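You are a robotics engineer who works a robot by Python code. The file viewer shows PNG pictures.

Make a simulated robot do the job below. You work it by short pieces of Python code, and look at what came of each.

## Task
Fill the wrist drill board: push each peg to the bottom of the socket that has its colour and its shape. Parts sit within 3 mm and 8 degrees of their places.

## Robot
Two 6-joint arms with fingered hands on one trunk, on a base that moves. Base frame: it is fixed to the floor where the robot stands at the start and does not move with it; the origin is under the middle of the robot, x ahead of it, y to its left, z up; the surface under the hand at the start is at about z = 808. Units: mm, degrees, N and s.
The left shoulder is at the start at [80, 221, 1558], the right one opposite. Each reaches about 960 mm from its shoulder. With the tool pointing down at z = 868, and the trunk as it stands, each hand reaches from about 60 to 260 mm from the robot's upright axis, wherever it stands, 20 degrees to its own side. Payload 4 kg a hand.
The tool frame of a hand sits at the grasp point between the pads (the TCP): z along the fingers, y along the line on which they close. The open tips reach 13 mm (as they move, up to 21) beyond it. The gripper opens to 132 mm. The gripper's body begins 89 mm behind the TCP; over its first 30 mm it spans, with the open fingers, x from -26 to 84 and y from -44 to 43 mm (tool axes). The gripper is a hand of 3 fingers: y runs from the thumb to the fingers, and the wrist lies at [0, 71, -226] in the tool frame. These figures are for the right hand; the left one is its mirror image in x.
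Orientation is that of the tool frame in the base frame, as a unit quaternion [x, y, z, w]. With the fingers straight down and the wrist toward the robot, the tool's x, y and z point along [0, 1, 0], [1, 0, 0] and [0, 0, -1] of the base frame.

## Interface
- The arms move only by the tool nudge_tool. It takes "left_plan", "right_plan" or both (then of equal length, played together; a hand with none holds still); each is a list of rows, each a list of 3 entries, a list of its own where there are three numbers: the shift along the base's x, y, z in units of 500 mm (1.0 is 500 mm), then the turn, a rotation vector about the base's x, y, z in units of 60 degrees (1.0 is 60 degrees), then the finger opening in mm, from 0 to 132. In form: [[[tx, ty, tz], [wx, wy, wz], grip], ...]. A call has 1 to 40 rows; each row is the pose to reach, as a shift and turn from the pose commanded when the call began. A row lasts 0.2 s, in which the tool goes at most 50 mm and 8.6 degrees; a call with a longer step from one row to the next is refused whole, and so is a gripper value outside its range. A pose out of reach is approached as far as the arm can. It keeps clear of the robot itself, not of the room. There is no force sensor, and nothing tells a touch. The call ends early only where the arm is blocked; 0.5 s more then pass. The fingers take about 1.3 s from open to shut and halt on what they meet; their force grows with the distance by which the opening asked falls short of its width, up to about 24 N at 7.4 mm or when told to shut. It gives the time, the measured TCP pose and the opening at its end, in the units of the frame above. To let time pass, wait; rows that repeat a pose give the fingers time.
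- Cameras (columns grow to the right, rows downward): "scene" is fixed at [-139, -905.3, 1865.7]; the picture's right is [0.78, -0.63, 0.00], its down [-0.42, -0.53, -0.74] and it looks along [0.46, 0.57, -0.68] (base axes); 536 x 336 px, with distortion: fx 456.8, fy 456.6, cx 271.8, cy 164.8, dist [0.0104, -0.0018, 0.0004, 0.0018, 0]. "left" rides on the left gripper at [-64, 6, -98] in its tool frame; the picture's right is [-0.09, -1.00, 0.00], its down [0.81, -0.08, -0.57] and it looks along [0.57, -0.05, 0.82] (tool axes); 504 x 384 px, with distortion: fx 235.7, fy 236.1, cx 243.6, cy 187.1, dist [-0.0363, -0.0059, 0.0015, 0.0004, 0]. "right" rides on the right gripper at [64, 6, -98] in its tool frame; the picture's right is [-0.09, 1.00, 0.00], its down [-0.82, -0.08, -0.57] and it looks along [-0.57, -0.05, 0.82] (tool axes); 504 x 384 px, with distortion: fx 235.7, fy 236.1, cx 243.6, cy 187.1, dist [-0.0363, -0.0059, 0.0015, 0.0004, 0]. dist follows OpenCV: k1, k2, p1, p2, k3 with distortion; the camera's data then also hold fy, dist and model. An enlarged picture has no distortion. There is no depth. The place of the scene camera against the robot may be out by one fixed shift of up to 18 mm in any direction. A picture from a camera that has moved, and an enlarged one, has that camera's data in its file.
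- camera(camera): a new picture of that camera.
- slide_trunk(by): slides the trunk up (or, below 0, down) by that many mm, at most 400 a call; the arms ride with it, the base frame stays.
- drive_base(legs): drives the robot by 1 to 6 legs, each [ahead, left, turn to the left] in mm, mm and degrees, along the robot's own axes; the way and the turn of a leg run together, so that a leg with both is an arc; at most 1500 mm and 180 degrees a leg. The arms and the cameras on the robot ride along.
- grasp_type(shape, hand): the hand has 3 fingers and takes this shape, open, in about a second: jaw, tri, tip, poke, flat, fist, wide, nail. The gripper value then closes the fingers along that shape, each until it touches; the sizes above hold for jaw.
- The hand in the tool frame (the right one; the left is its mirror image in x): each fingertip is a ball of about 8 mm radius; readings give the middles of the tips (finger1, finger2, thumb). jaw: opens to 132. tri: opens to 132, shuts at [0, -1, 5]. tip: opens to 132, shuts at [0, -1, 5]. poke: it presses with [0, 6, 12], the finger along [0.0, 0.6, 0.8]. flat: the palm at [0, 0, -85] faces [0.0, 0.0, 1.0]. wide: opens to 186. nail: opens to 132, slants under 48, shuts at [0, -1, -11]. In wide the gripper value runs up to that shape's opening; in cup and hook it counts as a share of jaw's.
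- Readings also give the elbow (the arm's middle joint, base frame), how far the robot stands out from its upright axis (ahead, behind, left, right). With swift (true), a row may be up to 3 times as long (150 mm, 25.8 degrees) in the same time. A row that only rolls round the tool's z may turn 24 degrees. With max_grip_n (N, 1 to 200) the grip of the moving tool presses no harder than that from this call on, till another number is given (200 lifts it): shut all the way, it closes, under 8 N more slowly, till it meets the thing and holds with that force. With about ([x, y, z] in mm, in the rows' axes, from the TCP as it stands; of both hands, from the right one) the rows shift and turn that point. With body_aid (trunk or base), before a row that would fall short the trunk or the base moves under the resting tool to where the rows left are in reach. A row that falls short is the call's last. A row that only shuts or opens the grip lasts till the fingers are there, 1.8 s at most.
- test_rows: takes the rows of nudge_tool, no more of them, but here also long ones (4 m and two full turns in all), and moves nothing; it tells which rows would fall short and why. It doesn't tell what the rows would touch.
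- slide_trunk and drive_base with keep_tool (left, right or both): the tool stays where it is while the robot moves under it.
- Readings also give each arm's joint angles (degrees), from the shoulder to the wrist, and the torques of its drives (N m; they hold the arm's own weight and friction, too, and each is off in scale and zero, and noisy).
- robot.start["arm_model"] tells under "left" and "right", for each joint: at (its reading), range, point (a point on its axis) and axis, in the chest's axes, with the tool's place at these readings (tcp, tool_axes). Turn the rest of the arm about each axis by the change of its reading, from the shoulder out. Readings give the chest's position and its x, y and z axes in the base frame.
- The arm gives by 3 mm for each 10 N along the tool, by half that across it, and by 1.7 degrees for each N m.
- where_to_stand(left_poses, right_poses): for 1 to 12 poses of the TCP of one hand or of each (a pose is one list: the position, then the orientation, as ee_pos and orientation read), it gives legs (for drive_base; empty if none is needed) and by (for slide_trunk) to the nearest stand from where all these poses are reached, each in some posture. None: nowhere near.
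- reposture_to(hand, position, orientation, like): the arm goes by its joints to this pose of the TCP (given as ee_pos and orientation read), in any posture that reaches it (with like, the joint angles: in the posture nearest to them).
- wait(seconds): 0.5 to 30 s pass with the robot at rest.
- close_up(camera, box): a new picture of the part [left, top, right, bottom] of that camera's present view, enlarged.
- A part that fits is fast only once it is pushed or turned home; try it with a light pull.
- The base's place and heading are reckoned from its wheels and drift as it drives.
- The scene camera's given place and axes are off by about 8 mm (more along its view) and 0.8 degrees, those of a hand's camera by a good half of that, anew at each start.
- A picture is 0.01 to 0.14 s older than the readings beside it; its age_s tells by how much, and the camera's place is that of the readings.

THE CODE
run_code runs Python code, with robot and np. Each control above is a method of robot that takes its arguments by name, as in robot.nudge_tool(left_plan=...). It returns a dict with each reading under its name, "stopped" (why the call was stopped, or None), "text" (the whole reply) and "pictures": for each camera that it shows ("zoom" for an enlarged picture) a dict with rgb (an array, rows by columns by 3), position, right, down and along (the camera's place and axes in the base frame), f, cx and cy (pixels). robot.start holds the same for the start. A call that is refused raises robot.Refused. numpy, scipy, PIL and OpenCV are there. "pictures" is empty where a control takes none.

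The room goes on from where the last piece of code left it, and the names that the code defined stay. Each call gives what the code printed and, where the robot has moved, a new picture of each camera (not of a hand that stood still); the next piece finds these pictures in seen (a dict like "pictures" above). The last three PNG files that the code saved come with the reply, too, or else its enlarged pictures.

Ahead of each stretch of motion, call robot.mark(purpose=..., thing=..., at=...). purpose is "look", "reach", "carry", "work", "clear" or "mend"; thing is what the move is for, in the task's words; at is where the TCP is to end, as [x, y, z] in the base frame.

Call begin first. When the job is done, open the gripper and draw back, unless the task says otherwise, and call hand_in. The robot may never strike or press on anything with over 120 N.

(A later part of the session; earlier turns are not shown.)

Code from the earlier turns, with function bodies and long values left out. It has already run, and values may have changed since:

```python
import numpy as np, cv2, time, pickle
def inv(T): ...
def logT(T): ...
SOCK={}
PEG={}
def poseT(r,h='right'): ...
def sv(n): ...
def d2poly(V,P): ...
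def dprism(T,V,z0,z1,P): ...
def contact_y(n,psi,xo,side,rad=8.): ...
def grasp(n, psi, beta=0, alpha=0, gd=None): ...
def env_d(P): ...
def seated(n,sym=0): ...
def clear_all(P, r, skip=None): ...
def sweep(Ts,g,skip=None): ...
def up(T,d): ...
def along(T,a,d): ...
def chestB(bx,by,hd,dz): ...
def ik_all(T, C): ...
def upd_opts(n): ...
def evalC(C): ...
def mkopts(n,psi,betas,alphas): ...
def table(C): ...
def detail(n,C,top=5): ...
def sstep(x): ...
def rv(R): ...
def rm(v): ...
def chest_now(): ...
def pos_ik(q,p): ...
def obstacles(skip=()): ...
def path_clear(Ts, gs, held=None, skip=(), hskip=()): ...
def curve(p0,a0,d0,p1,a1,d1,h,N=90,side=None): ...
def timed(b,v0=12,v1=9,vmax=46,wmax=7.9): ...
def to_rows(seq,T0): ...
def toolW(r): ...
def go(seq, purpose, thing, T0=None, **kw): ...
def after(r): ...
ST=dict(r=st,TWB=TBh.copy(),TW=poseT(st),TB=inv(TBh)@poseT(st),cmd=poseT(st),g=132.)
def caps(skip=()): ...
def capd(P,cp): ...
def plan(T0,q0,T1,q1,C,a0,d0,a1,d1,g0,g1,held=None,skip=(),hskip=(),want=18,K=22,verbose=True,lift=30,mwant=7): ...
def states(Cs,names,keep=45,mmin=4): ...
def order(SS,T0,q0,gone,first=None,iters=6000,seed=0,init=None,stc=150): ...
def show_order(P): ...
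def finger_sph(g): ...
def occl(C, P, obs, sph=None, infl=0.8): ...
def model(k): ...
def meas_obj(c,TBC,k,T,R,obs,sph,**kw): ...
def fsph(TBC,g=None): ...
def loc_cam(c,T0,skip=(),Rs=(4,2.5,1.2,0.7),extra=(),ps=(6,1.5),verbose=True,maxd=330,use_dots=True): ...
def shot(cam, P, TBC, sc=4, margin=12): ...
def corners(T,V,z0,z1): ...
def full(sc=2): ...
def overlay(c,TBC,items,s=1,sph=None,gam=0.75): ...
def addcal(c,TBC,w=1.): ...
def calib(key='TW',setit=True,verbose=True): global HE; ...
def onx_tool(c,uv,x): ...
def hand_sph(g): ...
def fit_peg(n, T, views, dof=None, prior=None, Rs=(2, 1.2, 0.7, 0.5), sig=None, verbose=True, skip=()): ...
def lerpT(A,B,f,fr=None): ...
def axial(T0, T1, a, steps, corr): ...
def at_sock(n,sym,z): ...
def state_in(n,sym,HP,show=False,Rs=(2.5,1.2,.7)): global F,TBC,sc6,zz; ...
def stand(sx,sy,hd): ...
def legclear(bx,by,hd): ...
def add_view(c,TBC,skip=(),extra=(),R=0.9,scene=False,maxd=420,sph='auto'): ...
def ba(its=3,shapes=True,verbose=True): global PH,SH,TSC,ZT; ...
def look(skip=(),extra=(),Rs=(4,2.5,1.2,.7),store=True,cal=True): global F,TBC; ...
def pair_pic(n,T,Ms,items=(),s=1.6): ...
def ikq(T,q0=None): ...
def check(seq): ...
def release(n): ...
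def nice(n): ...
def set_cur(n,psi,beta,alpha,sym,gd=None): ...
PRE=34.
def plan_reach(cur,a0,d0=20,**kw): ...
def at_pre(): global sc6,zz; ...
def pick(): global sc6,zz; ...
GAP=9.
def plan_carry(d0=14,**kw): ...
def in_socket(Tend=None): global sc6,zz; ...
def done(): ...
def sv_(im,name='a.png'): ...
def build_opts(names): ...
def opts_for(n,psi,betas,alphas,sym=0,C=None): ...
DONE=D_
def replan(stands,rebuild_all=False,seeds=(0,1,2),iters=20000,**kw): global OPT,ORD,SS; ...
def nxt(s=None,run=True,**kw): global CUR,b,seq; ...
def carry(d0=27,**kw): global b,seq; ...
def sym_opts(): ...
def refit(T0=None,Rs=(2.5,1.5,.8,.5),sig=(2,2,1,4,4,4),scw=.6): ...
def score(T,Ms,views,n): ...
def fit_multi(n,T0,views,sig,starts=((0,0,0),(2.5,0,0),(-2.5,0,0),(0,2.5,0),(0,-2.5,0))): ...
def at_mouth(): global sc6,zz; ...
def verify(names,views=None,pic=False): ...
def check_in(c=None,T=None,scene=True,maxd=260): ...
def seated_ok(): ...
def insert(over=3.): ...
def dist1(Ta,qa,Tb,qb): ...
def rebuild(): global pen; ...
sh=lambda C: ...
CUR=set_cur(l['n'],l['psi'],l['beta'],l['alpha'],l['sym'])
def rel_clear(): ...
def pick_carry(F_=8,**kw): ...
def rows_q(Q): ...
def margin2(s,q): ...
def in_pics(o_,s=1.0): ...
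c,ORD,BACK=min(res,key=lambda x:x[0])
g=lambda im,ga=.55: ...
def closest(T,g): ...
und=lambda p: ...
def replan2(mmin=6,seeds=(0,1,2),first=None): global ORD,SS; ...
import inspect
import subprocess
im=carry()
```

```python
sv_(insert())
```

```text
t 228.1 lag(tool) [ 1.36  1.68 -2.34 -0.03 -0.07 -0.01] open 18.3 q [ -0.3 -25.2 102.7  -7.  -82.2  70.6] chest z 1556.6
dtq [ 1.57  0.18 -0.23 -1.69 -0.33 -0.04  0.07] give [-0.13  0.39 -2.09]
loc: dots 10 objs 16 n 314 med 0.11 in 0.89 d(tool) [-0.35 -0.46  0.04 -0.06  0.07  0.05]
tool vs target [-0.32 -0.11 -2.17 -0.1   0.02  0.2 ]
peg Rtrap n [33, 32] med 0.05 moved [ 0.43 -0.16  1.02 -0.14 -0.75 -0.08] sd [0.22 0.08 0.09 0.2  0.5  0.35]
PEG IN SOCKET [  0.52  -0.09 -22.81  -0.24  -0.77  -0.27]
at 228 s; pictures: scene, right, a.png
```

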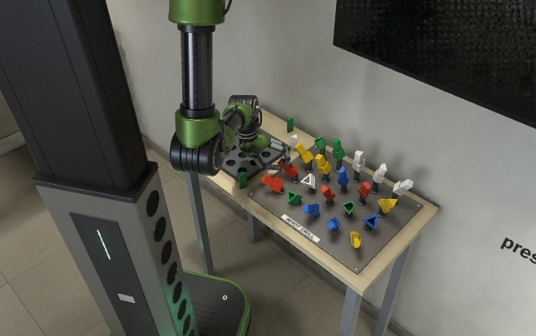

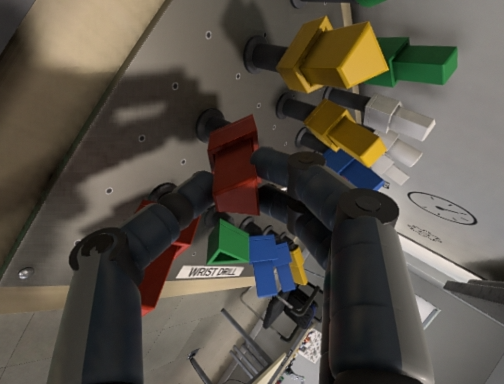

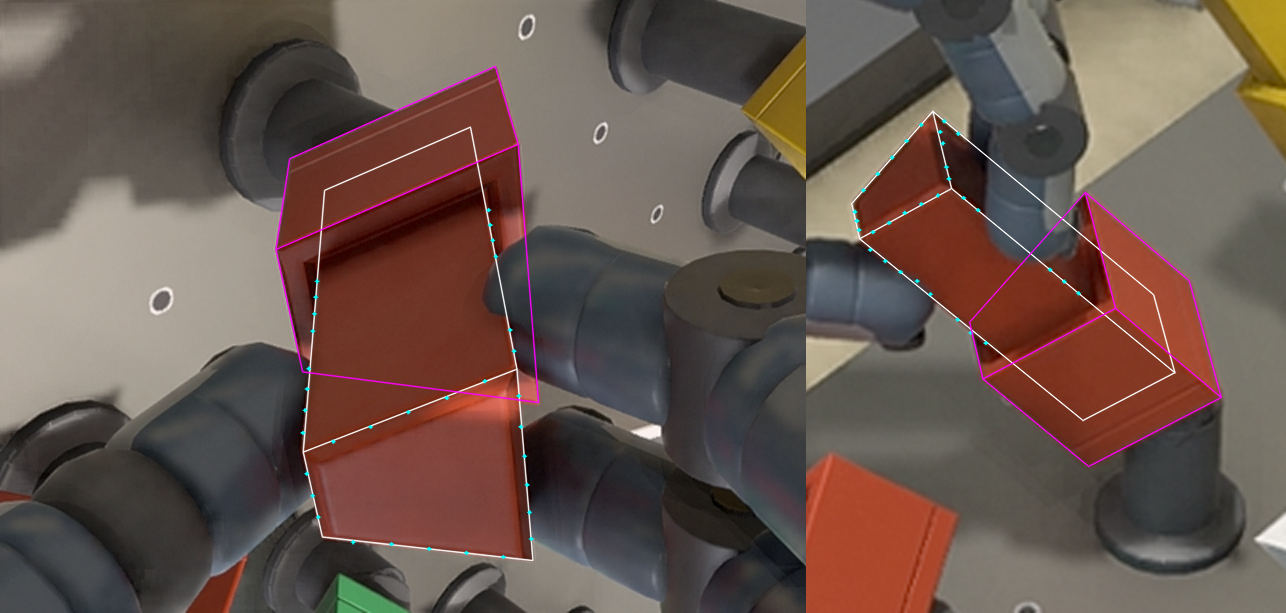

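```python
assert rel_clear(); done()
im=nxt()
if im is not None: sv_(im)
```

```text
release room [(13, 'sRtrap'), (25, 'sRtri'), (27, 'iRtri')]
t 229.4 lag(tool) [ 0.51  1.53  2.35 -0.12 -0.12 -0.02] open 36.4 q [  0.1 -25.2 102.4  -7.1 -82.   70.3] chest z 1557.5
plan L 433 (direct 405) rot 64 (direct 63) margin 16 minJ6 57 reach 0.0 low [(16.2, 'iRtrap', 12), (23.7, 'pBtri', 88), (40.5, 'pGtrap', 88)] ends [(5.4, 'iRtrap'), (9.0, 'sRtrap'), (15.6, 'pBtri')] q1 [-21.2   11.65  70.67  32.52 -57.35 122.55]
Btri 13 rows ok
t 232.5 lag(tool) [ 1.93  0.75  1.51 -0.42 -0.06  0.06] open 26.7 q [-21.4  11.6  70.5  32.1 -57.1 122.8] chest z 1557.4
loc: dots 0 objs 2 n 50 med 0.06 in 0.96 d(tool) [-1.06  0.04  1.02 -0.13 -0.43 -0.26]
peg Btri n [41, 36] med 0.02 moved [ 0.01 -0.04  0.    0.   -0.    0.16] sd [0.03 0.06 0.23]
tool vs target [-1.37 -0.89  1.76 -0.43 -0.28  0.04]
clear [(16.9, 'env'), (31.6, 'pGtrap')]
at 232 s; pictures: scene, right, a.png
```

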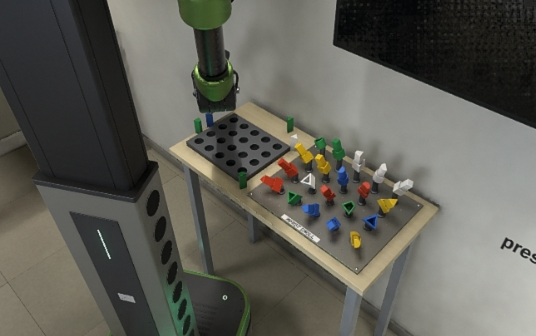

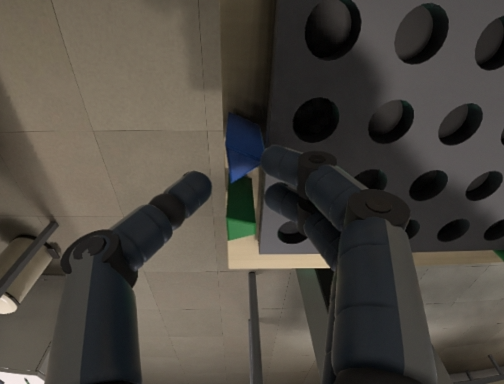

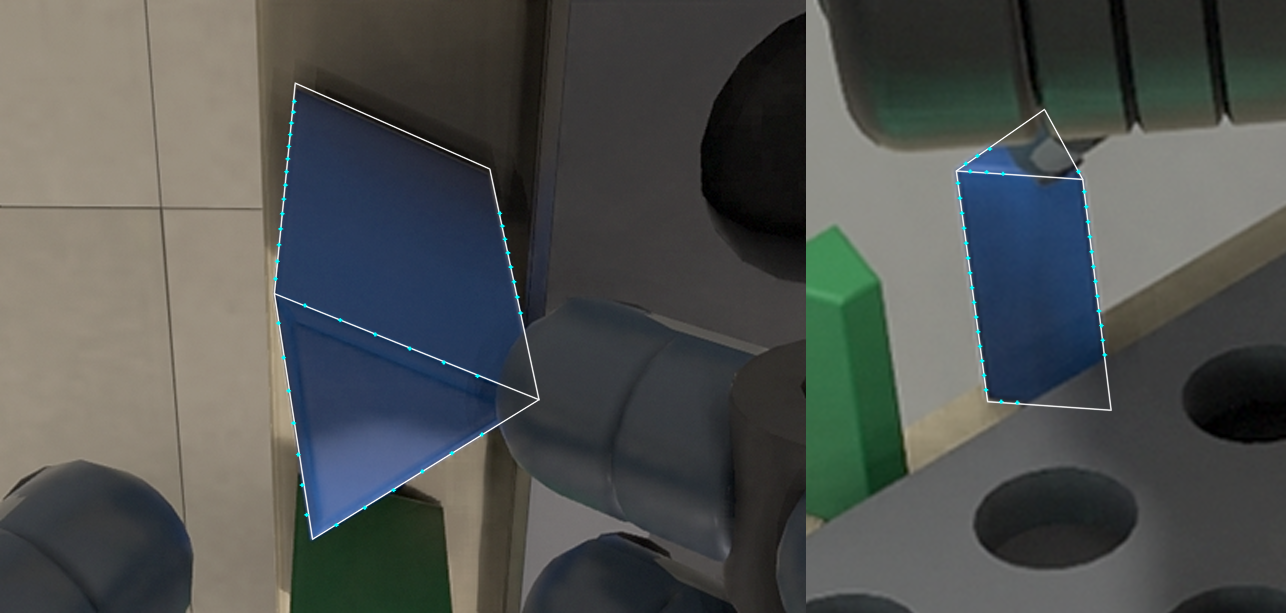

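```python
sv_(pick(10)); sym_opts()
```

```text
t 235.0 lag(tool) [ 2.82  0.76  0.69 -0.28 -0.27  0.1 ] open 5.6 q [-21.   13.4  62.5  35.3 -51.7 117.7] chest z 1557.4
[[11.6, 8.8, 4.8], [-11.2, 9.7, 6.1], [-0.5, -13.3, 4.5]] w 10.2
loc: dots 0 objs 1 n 26 med 0.03 in 1.00 d(tool) [-1.   -0.34 -0.04 -0.09  0.65  0.49]
tool vs target [ 1.06 -0.26 -2.04  0.21  1.01  0.92]
peg Btri n [35, 36] med 0.03 moved [-0.84  0.72  0.63  1.12  0.55  0.64] sd [0.06 0.11 0.12 0.23 0.18 0.35]
in hand [-1.57 -0.4   1.33  0.84 -0.31 -1.54]
0 [-30. -30.] [ 106.   44.    4.   49. -113.   25.] (16, 'sBtri')
120 [10. 12.] [  97.   24.   51.   -2. -105.  -81.] (6, 'iYD')
240 [1. 4.] [106.  10.  69.  46. -67. 160.] (16, 'sBtri')
at 235 s; pictures: scene, right, a.png
```

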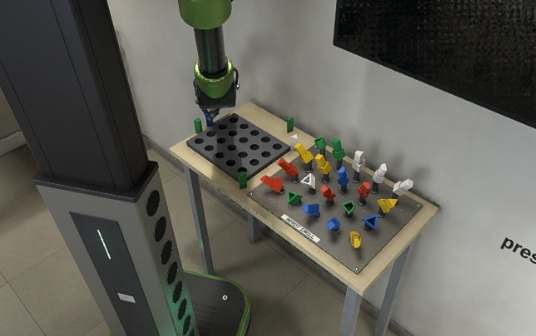

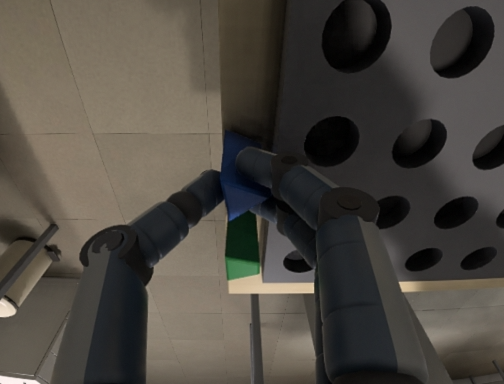

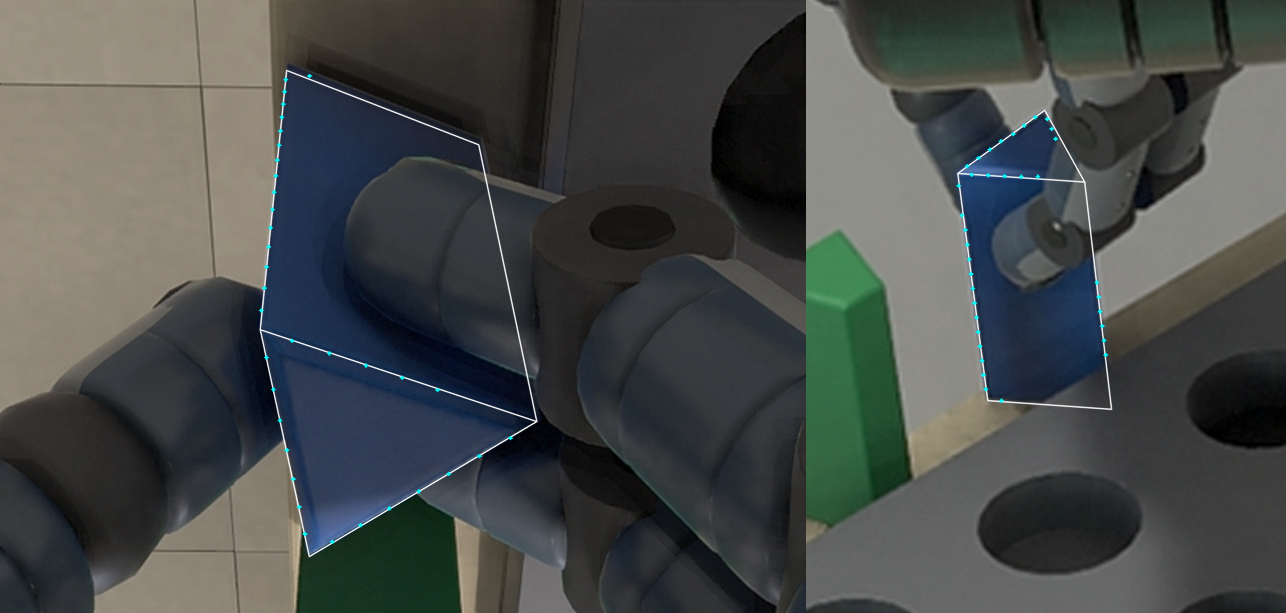

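```python
im=carry()
if im is not None: sv_(im)
```

```text
margins 10 12
plan L 820 (direct 766) rot 116 (direct 94) margin 6 minJ6 52 reach 0.0 low [(9.2, 'hsRtrap', 51), (10.7, 'hiRtrap', 51), (12.2, 'hiBD', 69)] ends [(-1.0, 'henv'), (9.0, 'hsBtri'), (21.5, 'env')] q1 [  97.3    24.15   51.23   -1.55 -105.1   -81.09]
24 rows ok
t 241.1 lag(tool) [-0.92  2.18  0.77 -0.21 -0.29 -0.  ] open 5.6 q [  98.5   21.4   55.9   -1.4 -105.5  -82. ] chest z 1556.5
loc: dots 12 objs 14 n 286 med 0.10 in 0.87 d(tool) [ 1.33 -0.53  0.55 -0.06 -0.14 -0.15]
peg Btri n [44, 24] med 0.04 moved [-0.01 -0.01 -0.03  0.02 -0.02 -0.02] sd [0.12 0.14 0.27 0.18 0.15 0.36]
scores [37, 37, 37, 37, 37, 26] moved [ 0.41  0.2  -0.18  1.31 -0.34 -0.11]
peg in socket [0.76 1.3  8.42 0.51 0.23 0.73]
at 241 s; pictures: scene, right, a.png
```

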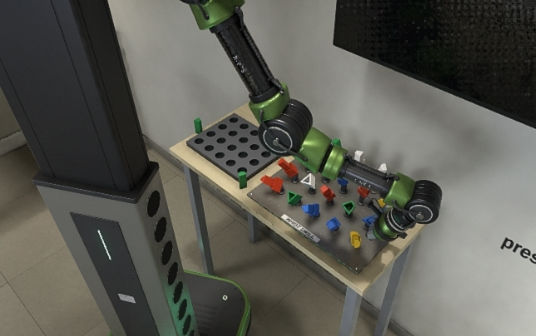

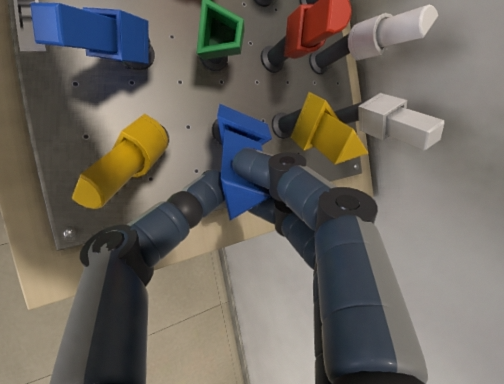

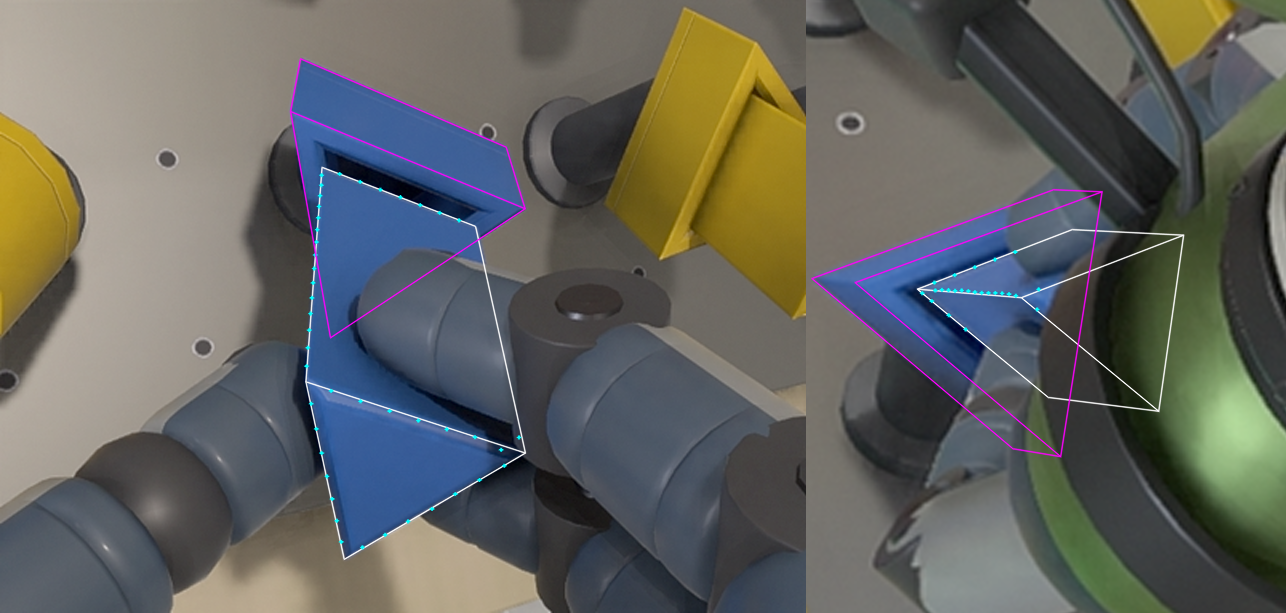

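```python
sv_(insert())
```

```text
t 242.8 lag(tool) [-1.36  1.19 -0.81  0.02 -0.23  0.19] open 6.1 q [  96.4   21.8   50.9   -0.1 -101.2  -79. ] chest z 1556.5
dtq [-1.25 -1.87 -0.31 -1.09  0.28  0.1   0.01] give [-0.43 -0.99 -1.58]
loc: dots 12 objs 14 n 248 med 0.09 in 0.88 d(tool) [ 1.37 -0.14 -0.02  0.04 -0.1  -0.21]
tool vs target [-0.15 -0.45 -2.24  0.36  0.    0.07]
peg Btri n [31, 9] med 0.03 moved [ 0.27 -0.14  0.57 -0.42 -0.75  0.38] sd [0.35 0.32 0.37 0.48 0.48 0.37]
PEG IN SOCKET [ -0.13  -0.   -23.22  -0.22  -0.45   0.3 ]
at 243 s; pictures: scene, right, a.png
```

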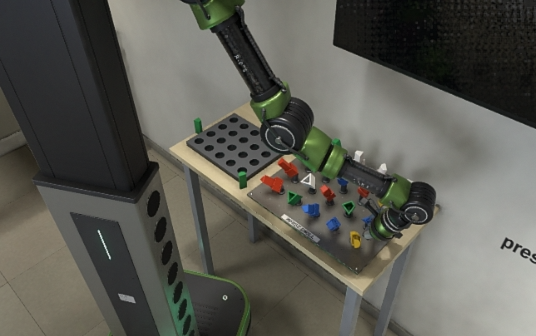

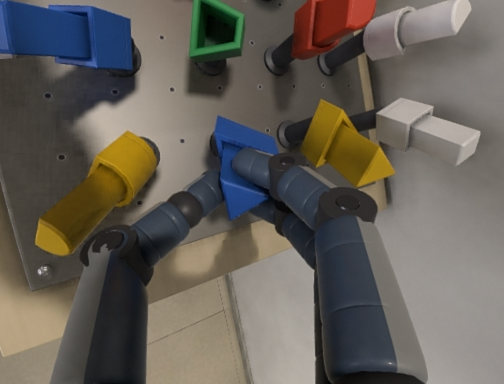

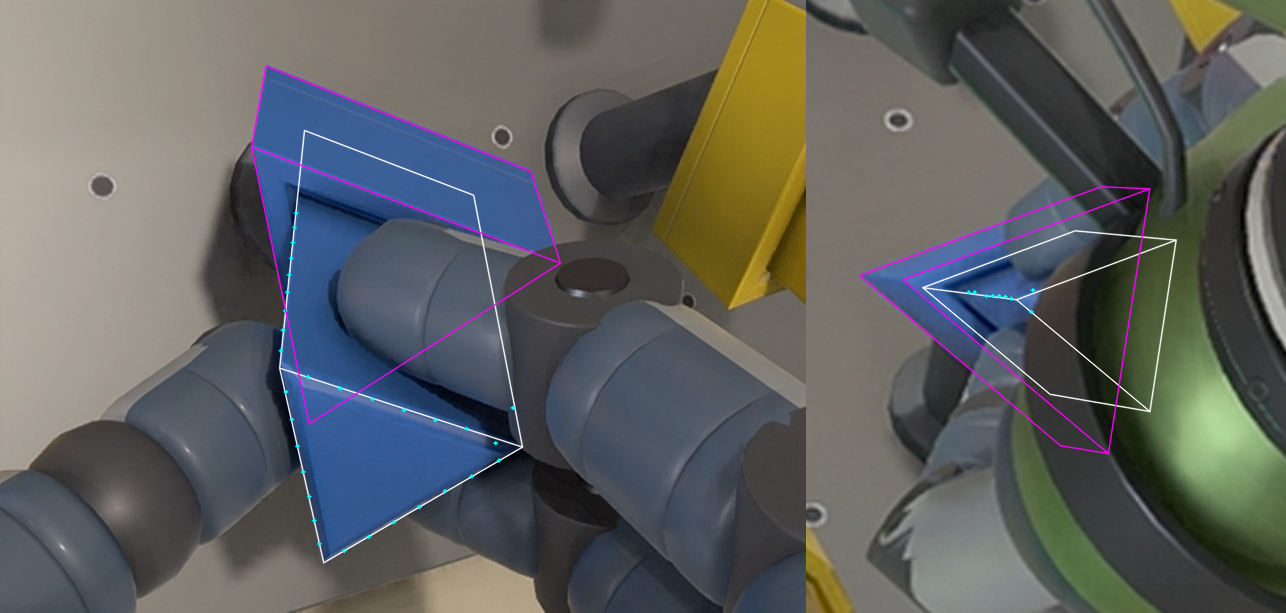

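```python
print(rel_clear())
print([ (o['n'],o['psi'],o['beta'],o['alpha'],o['sym']) if isinstance(o,dict) else o for o in ORD])
for n in ('Gtri','GD','Wtri','Gtrap'): print(n,PEG[n][:3,3],SOCK[n][:3,3],SOCK[n][:3,2])
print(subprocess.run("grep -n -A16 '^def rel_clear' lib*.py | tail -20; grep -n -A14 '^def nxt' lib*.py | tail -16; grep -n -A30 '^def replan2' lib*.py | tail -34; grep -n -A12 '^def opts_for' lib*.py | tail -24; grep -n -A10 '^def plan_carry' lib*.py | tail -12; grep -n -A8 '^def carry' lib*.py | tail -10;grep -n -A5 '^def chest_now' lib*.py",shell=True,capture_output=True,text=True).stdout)
```

```text
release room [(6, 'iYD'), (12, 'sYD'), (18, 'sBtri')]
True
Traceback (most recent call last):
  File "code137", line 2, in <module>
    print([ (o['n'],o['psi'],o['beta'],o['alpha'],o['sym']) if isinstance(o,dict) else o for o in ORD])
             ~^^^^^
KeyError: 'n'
at 243 s; pictures: none, as the robot has not moved
```

```python
print(str(ORD)[:1500])
for n in ('Gtri','GD','Wtri','Gtrap'): print(n,PEG[n][:3,3],SOCK[n][:3,3],SOCK[n][:3,2])
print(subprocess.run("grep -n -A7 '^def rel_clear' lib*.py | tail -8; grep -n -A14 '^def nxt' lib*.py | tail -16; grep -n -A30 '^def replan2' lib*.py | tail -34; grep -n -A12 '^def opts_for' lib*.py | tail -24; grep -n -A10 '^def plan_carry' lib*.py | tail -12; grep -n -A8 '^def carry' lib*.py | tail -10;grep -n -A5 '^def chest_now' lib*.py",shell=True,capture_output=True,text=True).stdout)
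```

```text
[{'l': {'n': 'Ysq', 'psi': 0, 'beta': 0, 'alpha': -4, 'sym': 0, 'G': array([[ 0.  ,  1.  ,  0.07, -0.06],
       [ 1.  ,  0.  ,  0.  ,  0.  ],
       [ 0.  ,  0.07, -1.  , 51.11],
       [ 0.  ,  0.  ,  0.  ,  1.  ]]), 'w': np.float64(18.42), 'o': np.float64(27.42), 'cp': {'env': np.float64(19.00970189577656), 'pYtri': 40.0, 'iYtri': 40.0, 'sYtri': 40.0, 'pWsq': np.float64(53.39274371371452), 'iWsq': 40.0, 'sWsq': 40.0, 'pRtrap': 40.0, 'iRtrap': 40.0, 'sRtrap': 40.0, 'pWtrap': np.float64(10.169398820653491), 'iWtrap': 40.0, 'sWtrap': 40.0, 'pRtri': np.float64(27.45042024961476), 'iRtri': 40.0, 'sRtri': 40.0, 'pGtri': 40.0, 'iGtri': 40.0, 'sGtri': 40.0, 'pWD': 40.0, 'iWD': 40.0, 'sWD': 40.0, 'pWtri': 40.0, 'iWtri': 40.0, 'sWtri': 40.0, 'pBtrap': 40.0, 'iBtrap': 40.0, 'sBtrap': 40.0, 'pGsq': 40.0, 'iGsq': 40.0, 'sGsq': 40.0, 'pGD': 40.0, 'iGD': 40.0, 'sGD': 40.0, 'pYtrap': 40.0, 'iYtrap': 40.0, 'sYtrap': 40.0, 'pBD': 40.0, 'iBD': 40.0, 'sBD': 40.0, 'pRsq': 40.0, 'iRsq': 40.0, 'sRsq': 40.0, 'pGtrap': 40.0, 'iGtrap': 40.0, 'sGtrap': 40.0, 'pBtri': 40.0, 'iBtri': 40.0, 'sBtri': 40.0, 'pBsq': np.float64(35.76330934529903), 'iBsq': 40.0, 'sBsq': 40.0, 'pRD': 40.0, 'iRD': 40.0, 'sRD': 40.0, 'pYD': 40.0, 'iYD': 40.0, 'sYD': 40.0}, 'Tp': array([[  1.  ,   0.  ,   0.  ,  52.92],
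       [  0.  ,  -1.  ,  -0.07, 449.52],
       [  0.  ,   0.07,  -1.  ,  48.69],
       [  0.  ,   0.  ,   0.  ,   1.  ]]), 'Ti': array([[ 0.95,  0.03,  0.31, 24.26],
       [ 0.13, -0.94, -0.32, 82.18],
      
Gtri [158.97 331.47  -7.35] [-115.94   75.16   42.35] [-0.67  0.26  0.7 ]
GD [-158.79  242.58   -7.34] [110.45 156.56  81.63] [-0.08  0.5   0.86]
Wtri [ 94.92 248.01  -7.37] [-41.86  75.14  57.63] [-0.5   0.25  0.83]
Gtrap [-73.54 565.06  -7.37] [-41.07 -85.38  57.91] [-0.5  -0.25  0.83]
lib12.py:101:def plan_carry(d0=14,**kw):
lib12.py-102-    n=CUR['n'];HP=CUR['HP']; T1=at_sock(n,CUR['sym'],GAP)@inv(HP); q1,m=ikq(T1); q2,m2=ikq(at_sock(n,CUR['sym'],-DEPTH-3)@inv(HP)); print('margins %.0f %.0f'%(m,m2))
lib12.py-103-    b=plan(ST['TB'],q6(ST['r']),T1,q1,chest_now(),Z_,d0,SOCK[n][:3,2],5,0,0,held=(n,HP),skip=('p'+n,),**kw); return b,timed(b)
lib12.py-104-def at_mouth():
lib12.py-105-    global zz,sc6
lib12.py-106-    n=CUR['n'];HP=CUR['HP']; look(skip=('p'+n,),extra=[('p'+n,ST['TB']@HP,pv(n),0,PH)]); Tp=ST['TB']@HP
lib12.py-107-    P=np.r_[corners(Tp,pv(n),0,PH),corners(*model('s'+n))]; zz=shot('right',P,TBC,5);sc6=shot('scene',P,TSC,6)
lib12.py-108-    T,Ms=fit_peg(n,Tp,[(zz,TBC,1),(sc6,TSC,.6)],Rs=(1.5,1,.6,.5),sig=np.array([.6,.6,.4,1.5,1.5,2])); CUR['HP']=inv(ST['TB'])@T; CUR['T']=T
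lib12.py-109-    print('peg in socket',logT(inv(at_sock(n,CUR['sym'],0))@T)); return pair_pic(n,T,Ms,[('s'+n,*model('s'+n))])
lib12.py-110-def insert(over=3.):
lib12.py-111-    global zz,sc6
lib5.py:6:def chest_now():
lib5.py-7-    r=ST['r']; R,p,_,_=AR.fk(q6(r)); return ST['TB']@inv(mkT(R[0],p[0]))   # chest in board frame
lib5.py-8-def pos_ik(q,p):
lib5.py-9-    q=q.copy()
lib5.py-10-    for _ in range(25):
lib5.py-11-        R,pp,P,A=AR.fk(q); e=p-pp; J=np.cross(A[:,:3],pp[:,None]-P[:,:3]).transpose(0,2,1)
at 243 s; pictures: none, as the robot has not moved
```

```python
for e in ORD:
    l=e['l']
    if l['n'] in DONE or l['n']=='Btri': continue
    print(l['n'],l['psi'],l['beta'],l['alpha'],l['sym'],[k for k in e if k!='l'],[k for k in l])
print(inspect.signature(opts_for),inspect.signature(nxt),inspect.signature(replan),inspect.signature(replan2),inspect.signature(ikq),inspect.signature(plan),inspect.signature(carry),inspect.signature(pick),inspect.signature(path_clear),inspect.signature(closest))
C=chest_now(); print(C)
print(subprocess.run("grep -n -A8 '^def ikq' lib*.py | tail -10; grep -n -A60 '^def plan(' lib*.py | tail -62",shell=True,capture_output=True,text=True).stdout)
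```

```text
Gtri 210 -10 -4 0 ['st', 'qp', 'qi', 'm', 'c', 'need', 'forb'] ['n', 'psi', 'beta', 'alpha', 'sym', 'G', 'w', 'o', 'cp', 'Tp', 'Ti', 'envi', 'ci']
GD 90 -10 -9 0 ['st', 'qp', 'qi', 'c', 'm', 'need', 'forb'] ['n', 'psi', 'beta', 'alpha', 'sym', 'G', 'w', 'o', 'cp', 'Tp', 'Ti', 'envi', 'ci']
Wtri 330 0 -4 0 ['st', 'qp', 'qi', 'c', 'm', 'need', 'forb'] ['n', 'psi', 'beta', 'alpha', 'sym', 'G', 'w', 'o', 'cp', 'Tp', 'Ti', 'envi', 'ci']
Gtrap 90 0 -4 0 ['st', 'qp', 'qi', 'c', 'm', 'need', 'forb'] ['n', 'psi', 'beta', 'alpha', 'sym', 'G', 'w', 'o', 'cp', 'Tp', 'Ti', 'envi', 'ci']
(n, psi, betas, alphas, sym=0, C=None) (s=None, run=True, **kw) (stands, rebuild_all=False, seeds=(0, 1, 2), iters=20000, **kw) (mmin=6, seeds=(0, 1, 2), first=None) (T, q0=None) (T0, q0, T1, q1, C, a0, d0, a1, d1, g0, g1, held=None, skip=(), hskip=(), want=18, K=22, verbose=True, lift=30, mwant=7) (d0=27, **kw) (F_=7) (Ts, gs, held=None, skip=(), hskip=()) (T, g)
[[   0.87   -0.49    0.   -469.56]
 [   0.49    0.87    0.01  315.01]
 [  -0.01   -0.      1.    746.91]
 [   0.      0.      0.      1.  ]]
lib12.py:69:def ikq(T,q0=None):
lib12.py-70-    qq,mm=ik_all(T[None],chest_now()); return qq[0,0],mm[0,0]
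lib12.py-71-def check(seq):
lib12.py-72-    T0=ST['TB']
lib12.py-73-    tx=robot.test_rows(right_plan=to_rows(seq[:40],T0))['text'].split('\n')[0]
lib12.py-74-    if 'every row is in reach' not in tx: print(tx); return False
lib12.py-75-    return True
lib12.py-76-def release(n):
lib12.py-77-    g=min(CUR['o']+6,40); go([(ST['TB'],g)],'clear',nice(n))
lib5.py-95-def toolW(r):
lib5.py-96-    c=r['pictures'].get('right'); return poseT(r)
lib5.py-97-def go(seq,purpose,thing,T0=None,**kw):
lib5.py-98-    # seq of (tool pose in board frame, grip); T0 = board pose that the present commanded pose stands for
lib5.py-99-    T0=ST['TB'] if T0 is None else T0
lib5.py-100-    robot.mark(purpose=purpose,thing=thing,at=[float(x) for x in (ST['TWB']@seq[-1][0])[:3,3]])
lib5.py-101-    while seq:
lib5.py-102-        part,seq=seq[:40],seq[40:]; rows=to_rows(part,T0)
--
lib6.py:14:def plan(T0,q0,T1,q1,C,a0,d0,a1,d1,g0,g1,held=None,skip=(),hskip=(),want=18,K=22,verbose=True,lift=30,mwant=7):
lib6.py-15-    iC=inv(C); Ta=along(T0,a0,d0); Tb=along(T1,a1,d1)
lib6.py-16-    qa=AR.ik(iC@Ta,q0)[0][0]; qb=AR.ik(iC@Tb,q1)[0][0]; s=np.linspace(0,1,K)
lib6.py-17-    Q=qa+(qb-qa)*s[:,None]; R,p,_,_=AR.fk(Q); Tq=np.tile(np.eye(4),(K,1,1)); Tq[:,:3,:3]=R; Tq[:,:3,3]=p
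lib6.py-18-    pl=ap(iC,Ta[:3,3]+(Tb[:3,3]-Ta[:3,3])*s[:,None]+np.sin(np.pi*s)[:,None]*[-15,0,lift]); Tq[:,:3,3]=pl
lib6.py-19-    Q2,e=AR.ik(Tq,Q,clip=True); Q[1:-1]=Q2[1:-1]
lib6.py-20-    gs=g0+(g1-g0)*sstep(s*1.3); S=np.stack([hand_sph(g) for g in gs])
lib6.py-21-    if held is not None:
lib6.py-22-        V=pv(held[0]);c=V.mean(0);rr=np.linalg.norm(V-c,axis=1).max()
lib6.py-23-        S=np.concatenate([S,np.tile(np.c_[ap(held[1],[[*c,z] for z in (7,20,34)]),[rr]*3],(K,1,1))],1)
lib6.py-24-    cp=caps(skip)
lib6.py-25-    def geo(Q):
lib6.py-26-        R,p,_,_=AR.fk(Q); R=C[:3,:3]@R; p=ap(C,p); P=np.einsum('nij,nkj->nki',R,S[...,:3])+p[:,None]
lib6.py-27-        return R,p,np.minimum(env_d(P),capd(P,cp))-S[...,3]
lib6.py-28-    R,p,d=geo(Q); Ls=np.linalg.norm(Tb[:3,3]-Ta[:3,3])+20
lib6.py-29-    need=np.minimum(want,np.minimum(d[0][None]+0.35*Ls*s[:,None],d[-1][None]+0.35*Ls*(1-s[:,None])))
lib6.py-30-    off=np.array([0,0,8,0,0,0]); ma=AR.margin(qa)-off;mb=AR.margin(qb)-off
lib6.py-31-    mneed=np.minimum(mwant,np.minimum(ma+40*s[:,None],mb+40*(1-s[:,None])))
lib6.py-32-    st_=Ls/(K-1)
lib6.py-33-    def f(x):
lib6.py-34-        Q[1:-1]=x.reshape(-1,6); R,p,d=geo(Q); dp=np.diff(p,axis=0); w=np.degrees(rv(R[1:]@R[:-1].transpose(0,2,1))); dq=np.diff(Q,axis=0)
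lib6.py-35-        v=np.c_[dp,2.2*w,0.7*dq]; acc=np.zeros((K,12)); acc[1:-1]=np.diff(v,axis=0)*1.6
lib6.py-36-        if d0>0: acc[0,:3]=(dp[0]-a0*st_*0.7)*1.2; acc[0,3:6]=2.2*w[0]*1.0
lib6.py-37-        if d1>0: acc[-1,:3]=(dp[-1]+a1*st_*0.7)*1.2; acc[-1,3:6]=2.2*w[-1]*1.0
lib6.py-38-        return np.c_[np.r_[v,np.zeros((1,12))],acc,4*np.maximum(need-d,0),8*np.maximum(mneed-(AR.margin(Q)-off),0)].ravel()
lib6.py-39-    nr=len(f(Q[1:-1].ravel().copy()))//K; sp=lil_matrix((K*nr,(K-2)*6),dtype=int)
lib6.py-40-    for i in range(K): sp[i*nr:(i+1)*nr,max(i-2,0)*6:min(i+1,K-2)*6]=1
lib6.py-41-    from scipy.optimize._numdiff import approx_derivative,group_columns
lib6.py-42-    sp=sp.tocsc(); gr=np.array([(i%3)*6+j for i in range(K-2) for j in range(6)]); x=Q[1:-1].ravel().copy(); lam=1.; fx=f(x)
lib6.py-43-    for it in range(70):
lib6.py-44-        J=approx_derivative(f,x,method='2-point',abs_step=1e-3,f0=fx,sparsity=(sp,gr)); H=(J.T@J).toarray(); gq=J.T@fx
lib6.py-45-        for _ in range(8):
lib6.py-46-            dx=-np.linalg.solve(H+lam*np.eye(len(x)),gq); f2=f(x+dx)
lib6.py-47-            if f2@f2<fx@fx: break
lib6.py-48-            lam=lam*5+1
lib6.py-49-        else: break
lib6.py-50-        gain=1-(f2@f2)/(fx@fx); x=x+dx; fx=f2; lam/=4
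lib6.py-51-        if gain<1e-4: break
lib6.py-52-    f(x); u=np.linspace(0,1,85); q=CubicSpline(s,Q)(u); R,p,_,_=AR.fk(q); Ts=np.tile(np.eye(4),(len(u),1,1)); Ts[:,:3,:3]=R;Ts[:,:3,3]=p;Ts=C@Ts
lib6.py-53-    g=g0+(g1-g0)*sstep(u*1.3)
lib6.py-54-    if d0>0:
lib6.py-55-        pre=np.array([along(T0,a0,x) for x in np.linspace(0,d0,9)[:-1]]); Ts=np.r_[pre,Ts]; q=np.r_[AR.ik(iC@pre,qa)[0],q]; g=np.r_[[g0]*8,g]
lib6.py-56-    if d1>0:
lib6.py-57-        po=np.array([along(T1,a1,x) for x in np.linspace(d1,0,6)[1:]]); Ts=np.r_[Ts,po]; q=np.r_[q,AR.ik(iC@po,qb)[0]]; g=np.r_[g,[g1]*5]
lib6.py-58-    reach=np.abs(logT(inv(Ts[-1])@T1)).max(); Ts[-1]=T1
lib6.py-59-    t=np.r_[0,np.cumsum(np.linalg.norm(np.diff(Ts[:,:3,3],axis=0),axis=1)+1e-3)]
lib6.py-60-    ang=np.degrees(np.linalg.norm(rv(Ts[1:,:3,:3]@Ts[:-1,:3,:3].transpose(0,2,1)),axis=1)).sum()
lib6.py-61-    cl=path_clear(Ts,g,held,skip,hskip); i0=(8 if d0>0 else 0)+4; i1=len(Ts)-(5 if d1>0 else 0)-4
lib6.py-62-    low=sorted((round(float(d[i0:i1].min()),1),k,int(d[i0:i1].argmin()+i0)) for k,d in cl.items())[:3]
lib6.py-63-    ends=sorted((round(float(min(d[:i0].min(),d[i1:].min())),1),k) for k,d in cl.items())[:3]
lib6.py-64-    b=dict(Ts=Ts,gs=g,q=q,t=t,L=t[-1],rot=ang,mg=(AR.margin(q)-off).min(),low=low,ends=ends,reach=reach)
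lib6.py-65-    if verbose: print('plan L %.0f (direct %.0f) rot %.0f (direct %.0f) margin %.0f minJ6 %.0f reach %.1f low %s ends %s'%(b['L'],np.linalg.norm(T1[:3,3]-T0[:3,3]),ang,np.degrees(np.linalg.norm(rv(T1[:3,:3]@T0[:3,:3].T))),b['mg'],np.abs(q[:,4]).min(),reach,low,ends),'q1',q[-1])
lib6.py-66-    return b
at 243 s; pictures: none, as the robot has not moved
```

```python
REM={e['l']['n']:e['l'] for e in ORD if e['l']['n'] in ('Gtri','GD','Wtri','Gtrap')}
C0=chest_now()
for dx in (0,-90,-120,-150,-180):
    C=C0.copy(); C[0,3]+=dx; print('dx',dx)
    for n,l in REM.items():
        G=grasp(n,l['psi'],l['beta'],l['alpha'],None)[0]; HP=inv(G)
        Ts=np.array([up(PEG[n]@G,PRE),PEG[n]@G,at_sock(n,l['sym'],GAP+20)@G,at_sock(n,l['sym'],-26)@G])
        qq,mm=ik_all(Ts,C); print('  ',n,np.round(mm[:,0]),np.round(qq[1,0]),np.round(qq[3,0]))
```

```text
dx 0
   Gtri [18. 24. -5. 10.] [  1.  21.  52. -33. -91. -42.] [ -51.  -38.   91.  -31. -105.   43.]
   GD [ 9. 14. 18. 21.] [ -21.  -29.  104.  -18. -101.  -16.] [ 18.   2.  88.  -6. -68. 151.]
   Wtri [ 29.  30. -10.  -3.] [ 23.   2.  78.  36. -70.  99.] [ 61. -36. 106.  50. -54.  46.]
   Gtrap [34. 37.  1.  9.] [-28.   8.  70.  25. -50. 135.] [  92.   -1.   84.    6. -106.  -53.]
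dx -90
   Gtri [ 15. -30.  12.   7.] [  5.  55.   2. -35. -76. -37.] [  5. -31.  89. -65. -74.  10.]
   GD [12. 16. 21. 23.] [ -4. -19.  98. -25. -99. -33.] [ 20.  16.  69.  -6. -63. 149.]
   Wtri [42. 45. -3.  3.] [ 25.  18.  57.  38. -67.  95.] [ 48. -24. 100.  44. -49.  63.]
   Gtrap [45. 43.  3. 12.] [-19.  18.  56.  31. -51. 122.] [  81.    7.   74.   11. -103.  -42.]
dx -120
   Gtri [-30. -30.   9.   7.] [  6.  50.   1. -37. -71. -34.] [ 10. -28.  87. -66. -71.   6.]
   GD [12. 17. 21. 24.] [ -1. -15.  95. -26. -98. -36.] [ 21.  22.  61.  -6. -61. 148.]
   Wtri [44. 37.  1.  8.] [ 25.  24.  47.  39. -65.  93.] [ 46. -20.  97.  42. -48.  66.]
   Gtrap [48. 40.  4. 13.] [-16.  23.  50.  33. -50. 118.] [  77.   10.   70.   12. -102.  -39.]
dx -150
   Gtri [-30. -30.   8.   9.] [  7.  57.  10. -35. -83. -44.] [ 14. -24.  86. -67. -69.   3.]
   GD [13. 18. 22. 24.] [  2. -12.  91. -27. -97. -39.] [ 21.  28.  51.  -6. -57. 148.]
   Wtri [37. 22.  6. 12.] [ 25.  33.  32.  41. -60.  88.] [ 44. -16.  94.  41. -48.  69.]
   Gtrap [43. 31.  5. 15.] [-14.  28.  41.  36. -49. 113.] [  75.   14.   65.   13. -100.  -36.]
dx -180
   Gtri [-30. -30.   9.  11.] [  8.  64.  10. -35. -88. -48.] [ 16. -20.  83. -67. -67.   1.]
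   GD [14. 19. 22. 24.] [  5.  -8.  88. -28. -96. -42.] [ 22.  36.  37.  -6. -51. 148.]
   Wtri [ 22. -30.  11.  17.] [ 25.  25.  30.  45. -53.  79.] [ 42. -11.  91.  39. -47.  71.]
   Gtrap [35. 18.  7. 17.] [-12.  36.  28.  40. -45. 106.] [ 72.  18.  59.  13. -98. -34.]
at 243 s; pictures: none, as the robot has not moved
```

```python
done()
im=nxt()
if im is not None: sv_(im)
```

```text
t 244.5 lag(tool) [-0.69  0.96  0.56  0.02 -0.23  0.19] open 32.3 q [  96.3   21.7   50.8   -0.1 -101.   -78.9] chest z 1556.5
plan L 625 (direct 550) rot 86 (direct 85) margin 7 minJ6 97 reach 0.0 low [(14.3, 'iYsq', 54), (15.7, 'env', 66), (16.6, 'iBtri', 12)] ends [(5.0, 'iBtri'), (5.6, 'iYD'), (11.6, 'sYD')] q1 [  0.28  18.46  61.05 -32.9  -97.03 -45.19]
Gtri 18 rows ok
t 249.3 lag(tool) [-1.07 -0.04  0.21  0.03 -0.12 -0.16] open 26.6 q [  0.6  18.4  61.2 -33.  -96.8 -45.7] chest z 1557.9
loc: dots 1 objs 2 n 56 med 0.04 in 0.96 d(tool) [ 0.24 -0.01 -0.79 -0.31 -0.06 -0.12]
peg Gtri n [56, 54] med 0.06 moved [-0.12  0.    0.    0.    0.    0.13] sd [0.04 0.04 0.21]
tool vs target [ 0.46  0.07 -1.07 -0.27  0.03 -0.35]
clear [(17.1, 'env'), (38.8, 'pWtri')]
at 249 s; pictures: scene, right, a.png
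```

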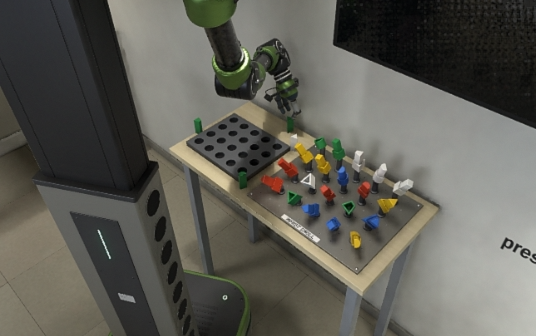

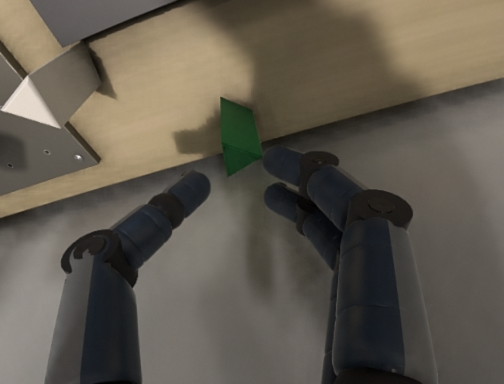

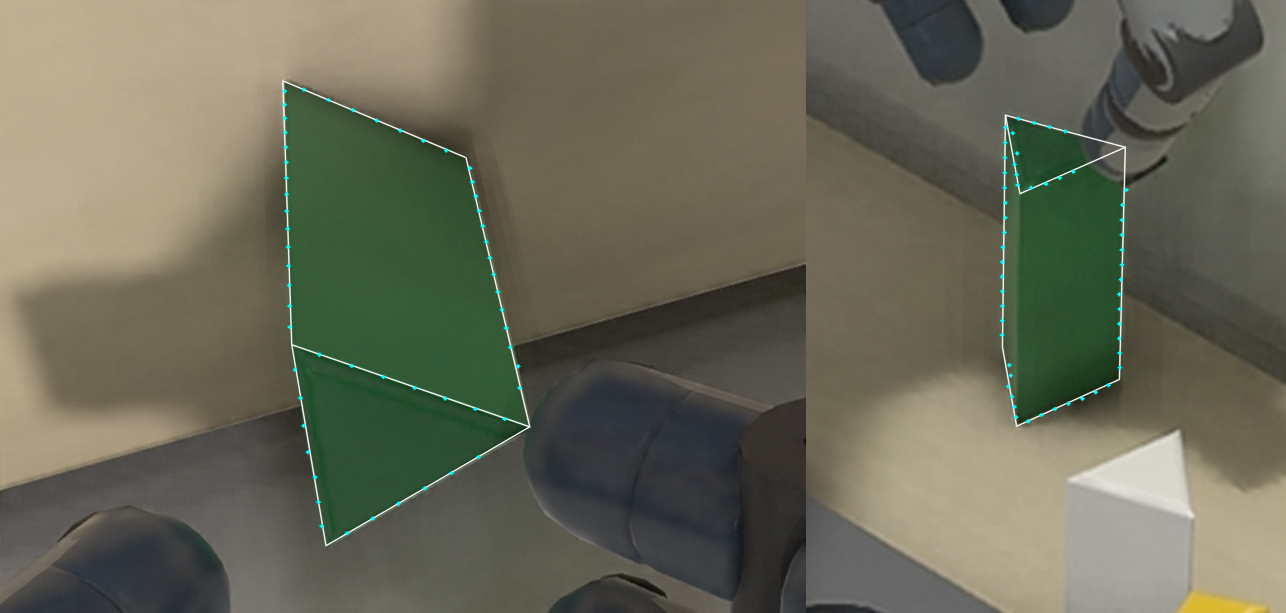

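```python
sv_(pick(10)); sym_opts()
```

```text
t 251.9 lag(tool) [-2.42 -0.88  1.26 -0.08 -0.11 -0.07] open 3.6 q [  0.7  21.3  50.6 -32.6 -90.6 -41.3] chest z 1557.9
[[12.3, 12.6, 5.2], [-12.9, 10.0, 5.5], [-0.3, -11.4, 3.9]] w 10.6
loc: dots 0 objs 1 n 18 med 0.06 in 1.00 d(tool) [ 1.2   0.73 -1.48 -0.38 -0.78  0.17]
tool vs target [-0.35 -0.03  0.48 -0.09 -0.74  0.4 ]
peg Gtri n [48, 35] med 0.04 moved [-1.81 -0.05 -0.39  1.2   0.09 -1.35] sd [0.09 0.1  0.15 0.14 0.13 0.25]
in hand [-0.37  1.81  0.11  0.84 -0.43  0.76]
0 [-2. 11.] [ -78.  -41.   98.   -8. -117.   62.] (14, 'sGtri')
120 [-52. -33.] [ 159.  -39.   99.   54. -116.   35.] (14, 'sGtri')
240 [-17. -14.] [ 59. -48. 114.  16. -58.  16.] (14, 'sGtri')
at 252 s; pictures: scene, right, a.png
```

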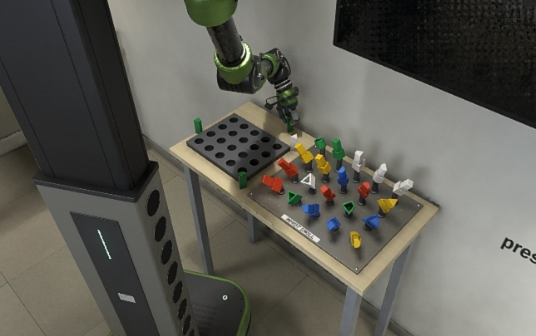

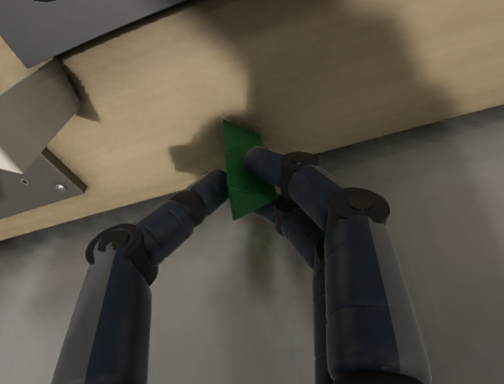

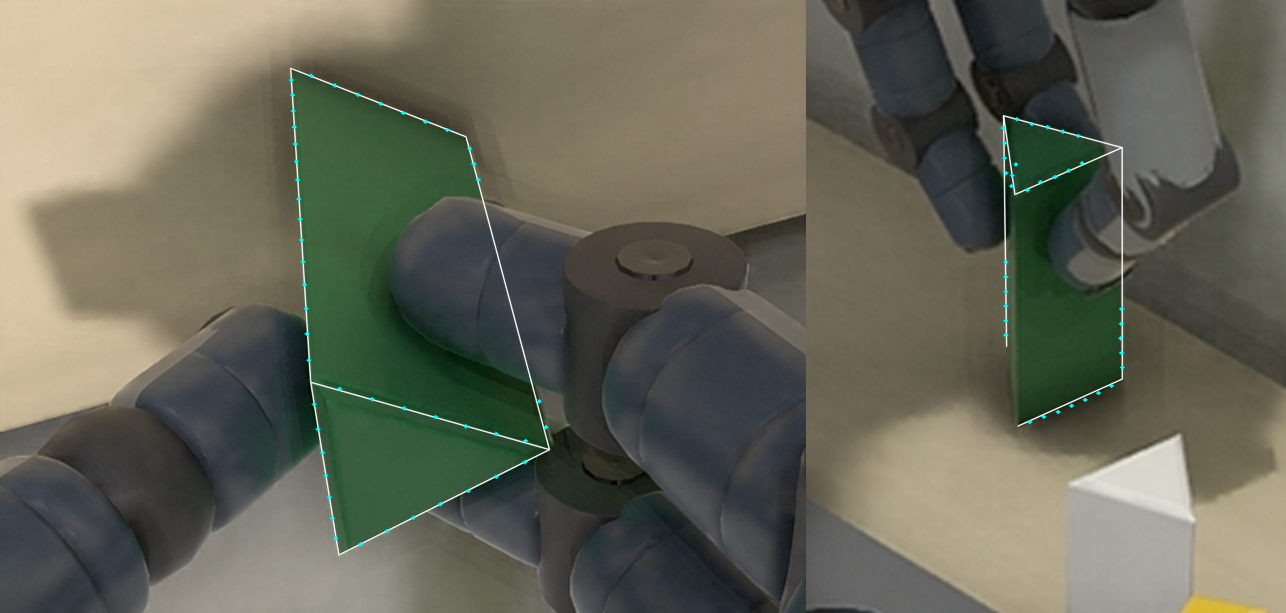

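```python
n='Gtri'; HP=CUR['HP']; C=chest_now()
T0=ST['TB']; Ts=[up(T0,h) for h in (8,26,50,66,70)]
ride=np.array([Ts[-1]]*16); ride[:,0,3]-=np.linspace(0,170,16)
cl=path_clear(ride,np.zeros(16),(n,HP),('p'+n,)); print(sorted((round(float(d.min()),1),k) for k,d in cl.items())[:4])
hd=np.arctan2(C[1,0],C[0,0]); leg=[float(-150*np.cos(hd)),float(150*np.sin(hd)),0.]; print(np.degrees(hd),leg)
print(ST['r']['text'][-900:])
```

```text
[(18.4, 'env'), (37.0, 'henv')]
29.387165467397253 [-130.69856311258846, 73.60628777696053, 0.0]
1.8, 74.1, 4.8], [12.0, 73.2, 4.0], [0.0, -74.9, 4.3]]
left_joint angles: [54.8, 33.7, 0.0, 60.3, -35.4, -115.0, -64.1]
left_joint torques: [0.32, 20.08, 0.71, 5.2, -0.3, -0.01, 0.17]
left_elbow: [36.5, 462.5, 1266.3]
right_ee_pos: [733.9, 93.7, 850.8]
right_orientation: [0.038, 0.995, 0.03, 0.088]
right_opening: 3.6
right_shape: jaw
right_fingertips: [[12.3, 12.6, 5.2], [-12.9, 10.0, 5.5], [-0.3, -11.4, 3.9]]
right_joint angles: [0.7, 21.3, 0.0, 50.6, -32.6, -90.6, -41.3]
right_joint torques: [0.71, 22.7, -1.93, 8.54, -0.7, -0.67, -0.15]
right_elbow: [440.6, -32.2, 1224.5]
right joints allow a turn about the tool's z of: [230.0, -110.0]
trunk travel left (down, up): [-810.0, 30.0]
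robot x, y, heading: [105.4, -2.1, 36.4]
stands out: [621.0, 290.0, 753.0, 341.0]
chest position: [109.4, 1.5, 1557.9]
chest axes: [[0.8065, 0.5913, -0.0026], [-0.5913, 0.8065, -0.0012], [0.0014, 0.0025, 1.0]]
at 252 s; pictures: none, as the robot has not moved
```

```python
r=go([(T,0) for T in Ts],'carry',nice(n))
print('open',r['right_opening'])
assert r['right_opening']>1.5
Tw=ST['TWB']@along(ST['TB'],np.array([-1.,0,0]),150)
robot.mark(purpose='carry',thing=nice(n),at=[float(x) for x in Tw[:3,3]])
TBexp=along(ST['TB'],np.array([-1.,0,0]),150)
r=robot.drive_base(legs=[leg]); print(r['stopped']); ST['cmd']=poseT(r); after(r)
print(logT(inv(TBexp)@ST['TB']), r['text'][-330:])
```

```text
t 253.6 lag(tool) [-2.02  0.04  0.95 -0.08 -0.11 -0.07] open 4.5 q [   0.6   17.    69.1  -33.5 -102.6  -49. ] chest z 1557.9
open 4.5
None
t 256.0 lag(tool) [0. 0. 0. 0. 0. 0.] open 4.5 q [   0.6   17.    69.2  -33.5 -102.7  -49. ] chest z 1557.7
[ 0.07 -0.69 -0.53  0.    0.    0.  ] 75, -1.75, 8.59, -0.86, -0.62, -0.19]
right_elbow: [272.6, -67.6, 1210.4]
trunk travel left (down, up): [-810.0, 30.0]
robot x, y, heading: [-40.0, -19.4, 36.2]
stands out: [617.0, 290.0, 753.0, 340.0]
chest position: [-39.0, -17.3, 1557.7]
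chest axes: [[0.8061, 0.5918, -0.0031], [-0.5918, 0.8061, -0.0009], [0.002, 0.0026, 1.0]]
at 256 s; pictures: scene, right, left
```

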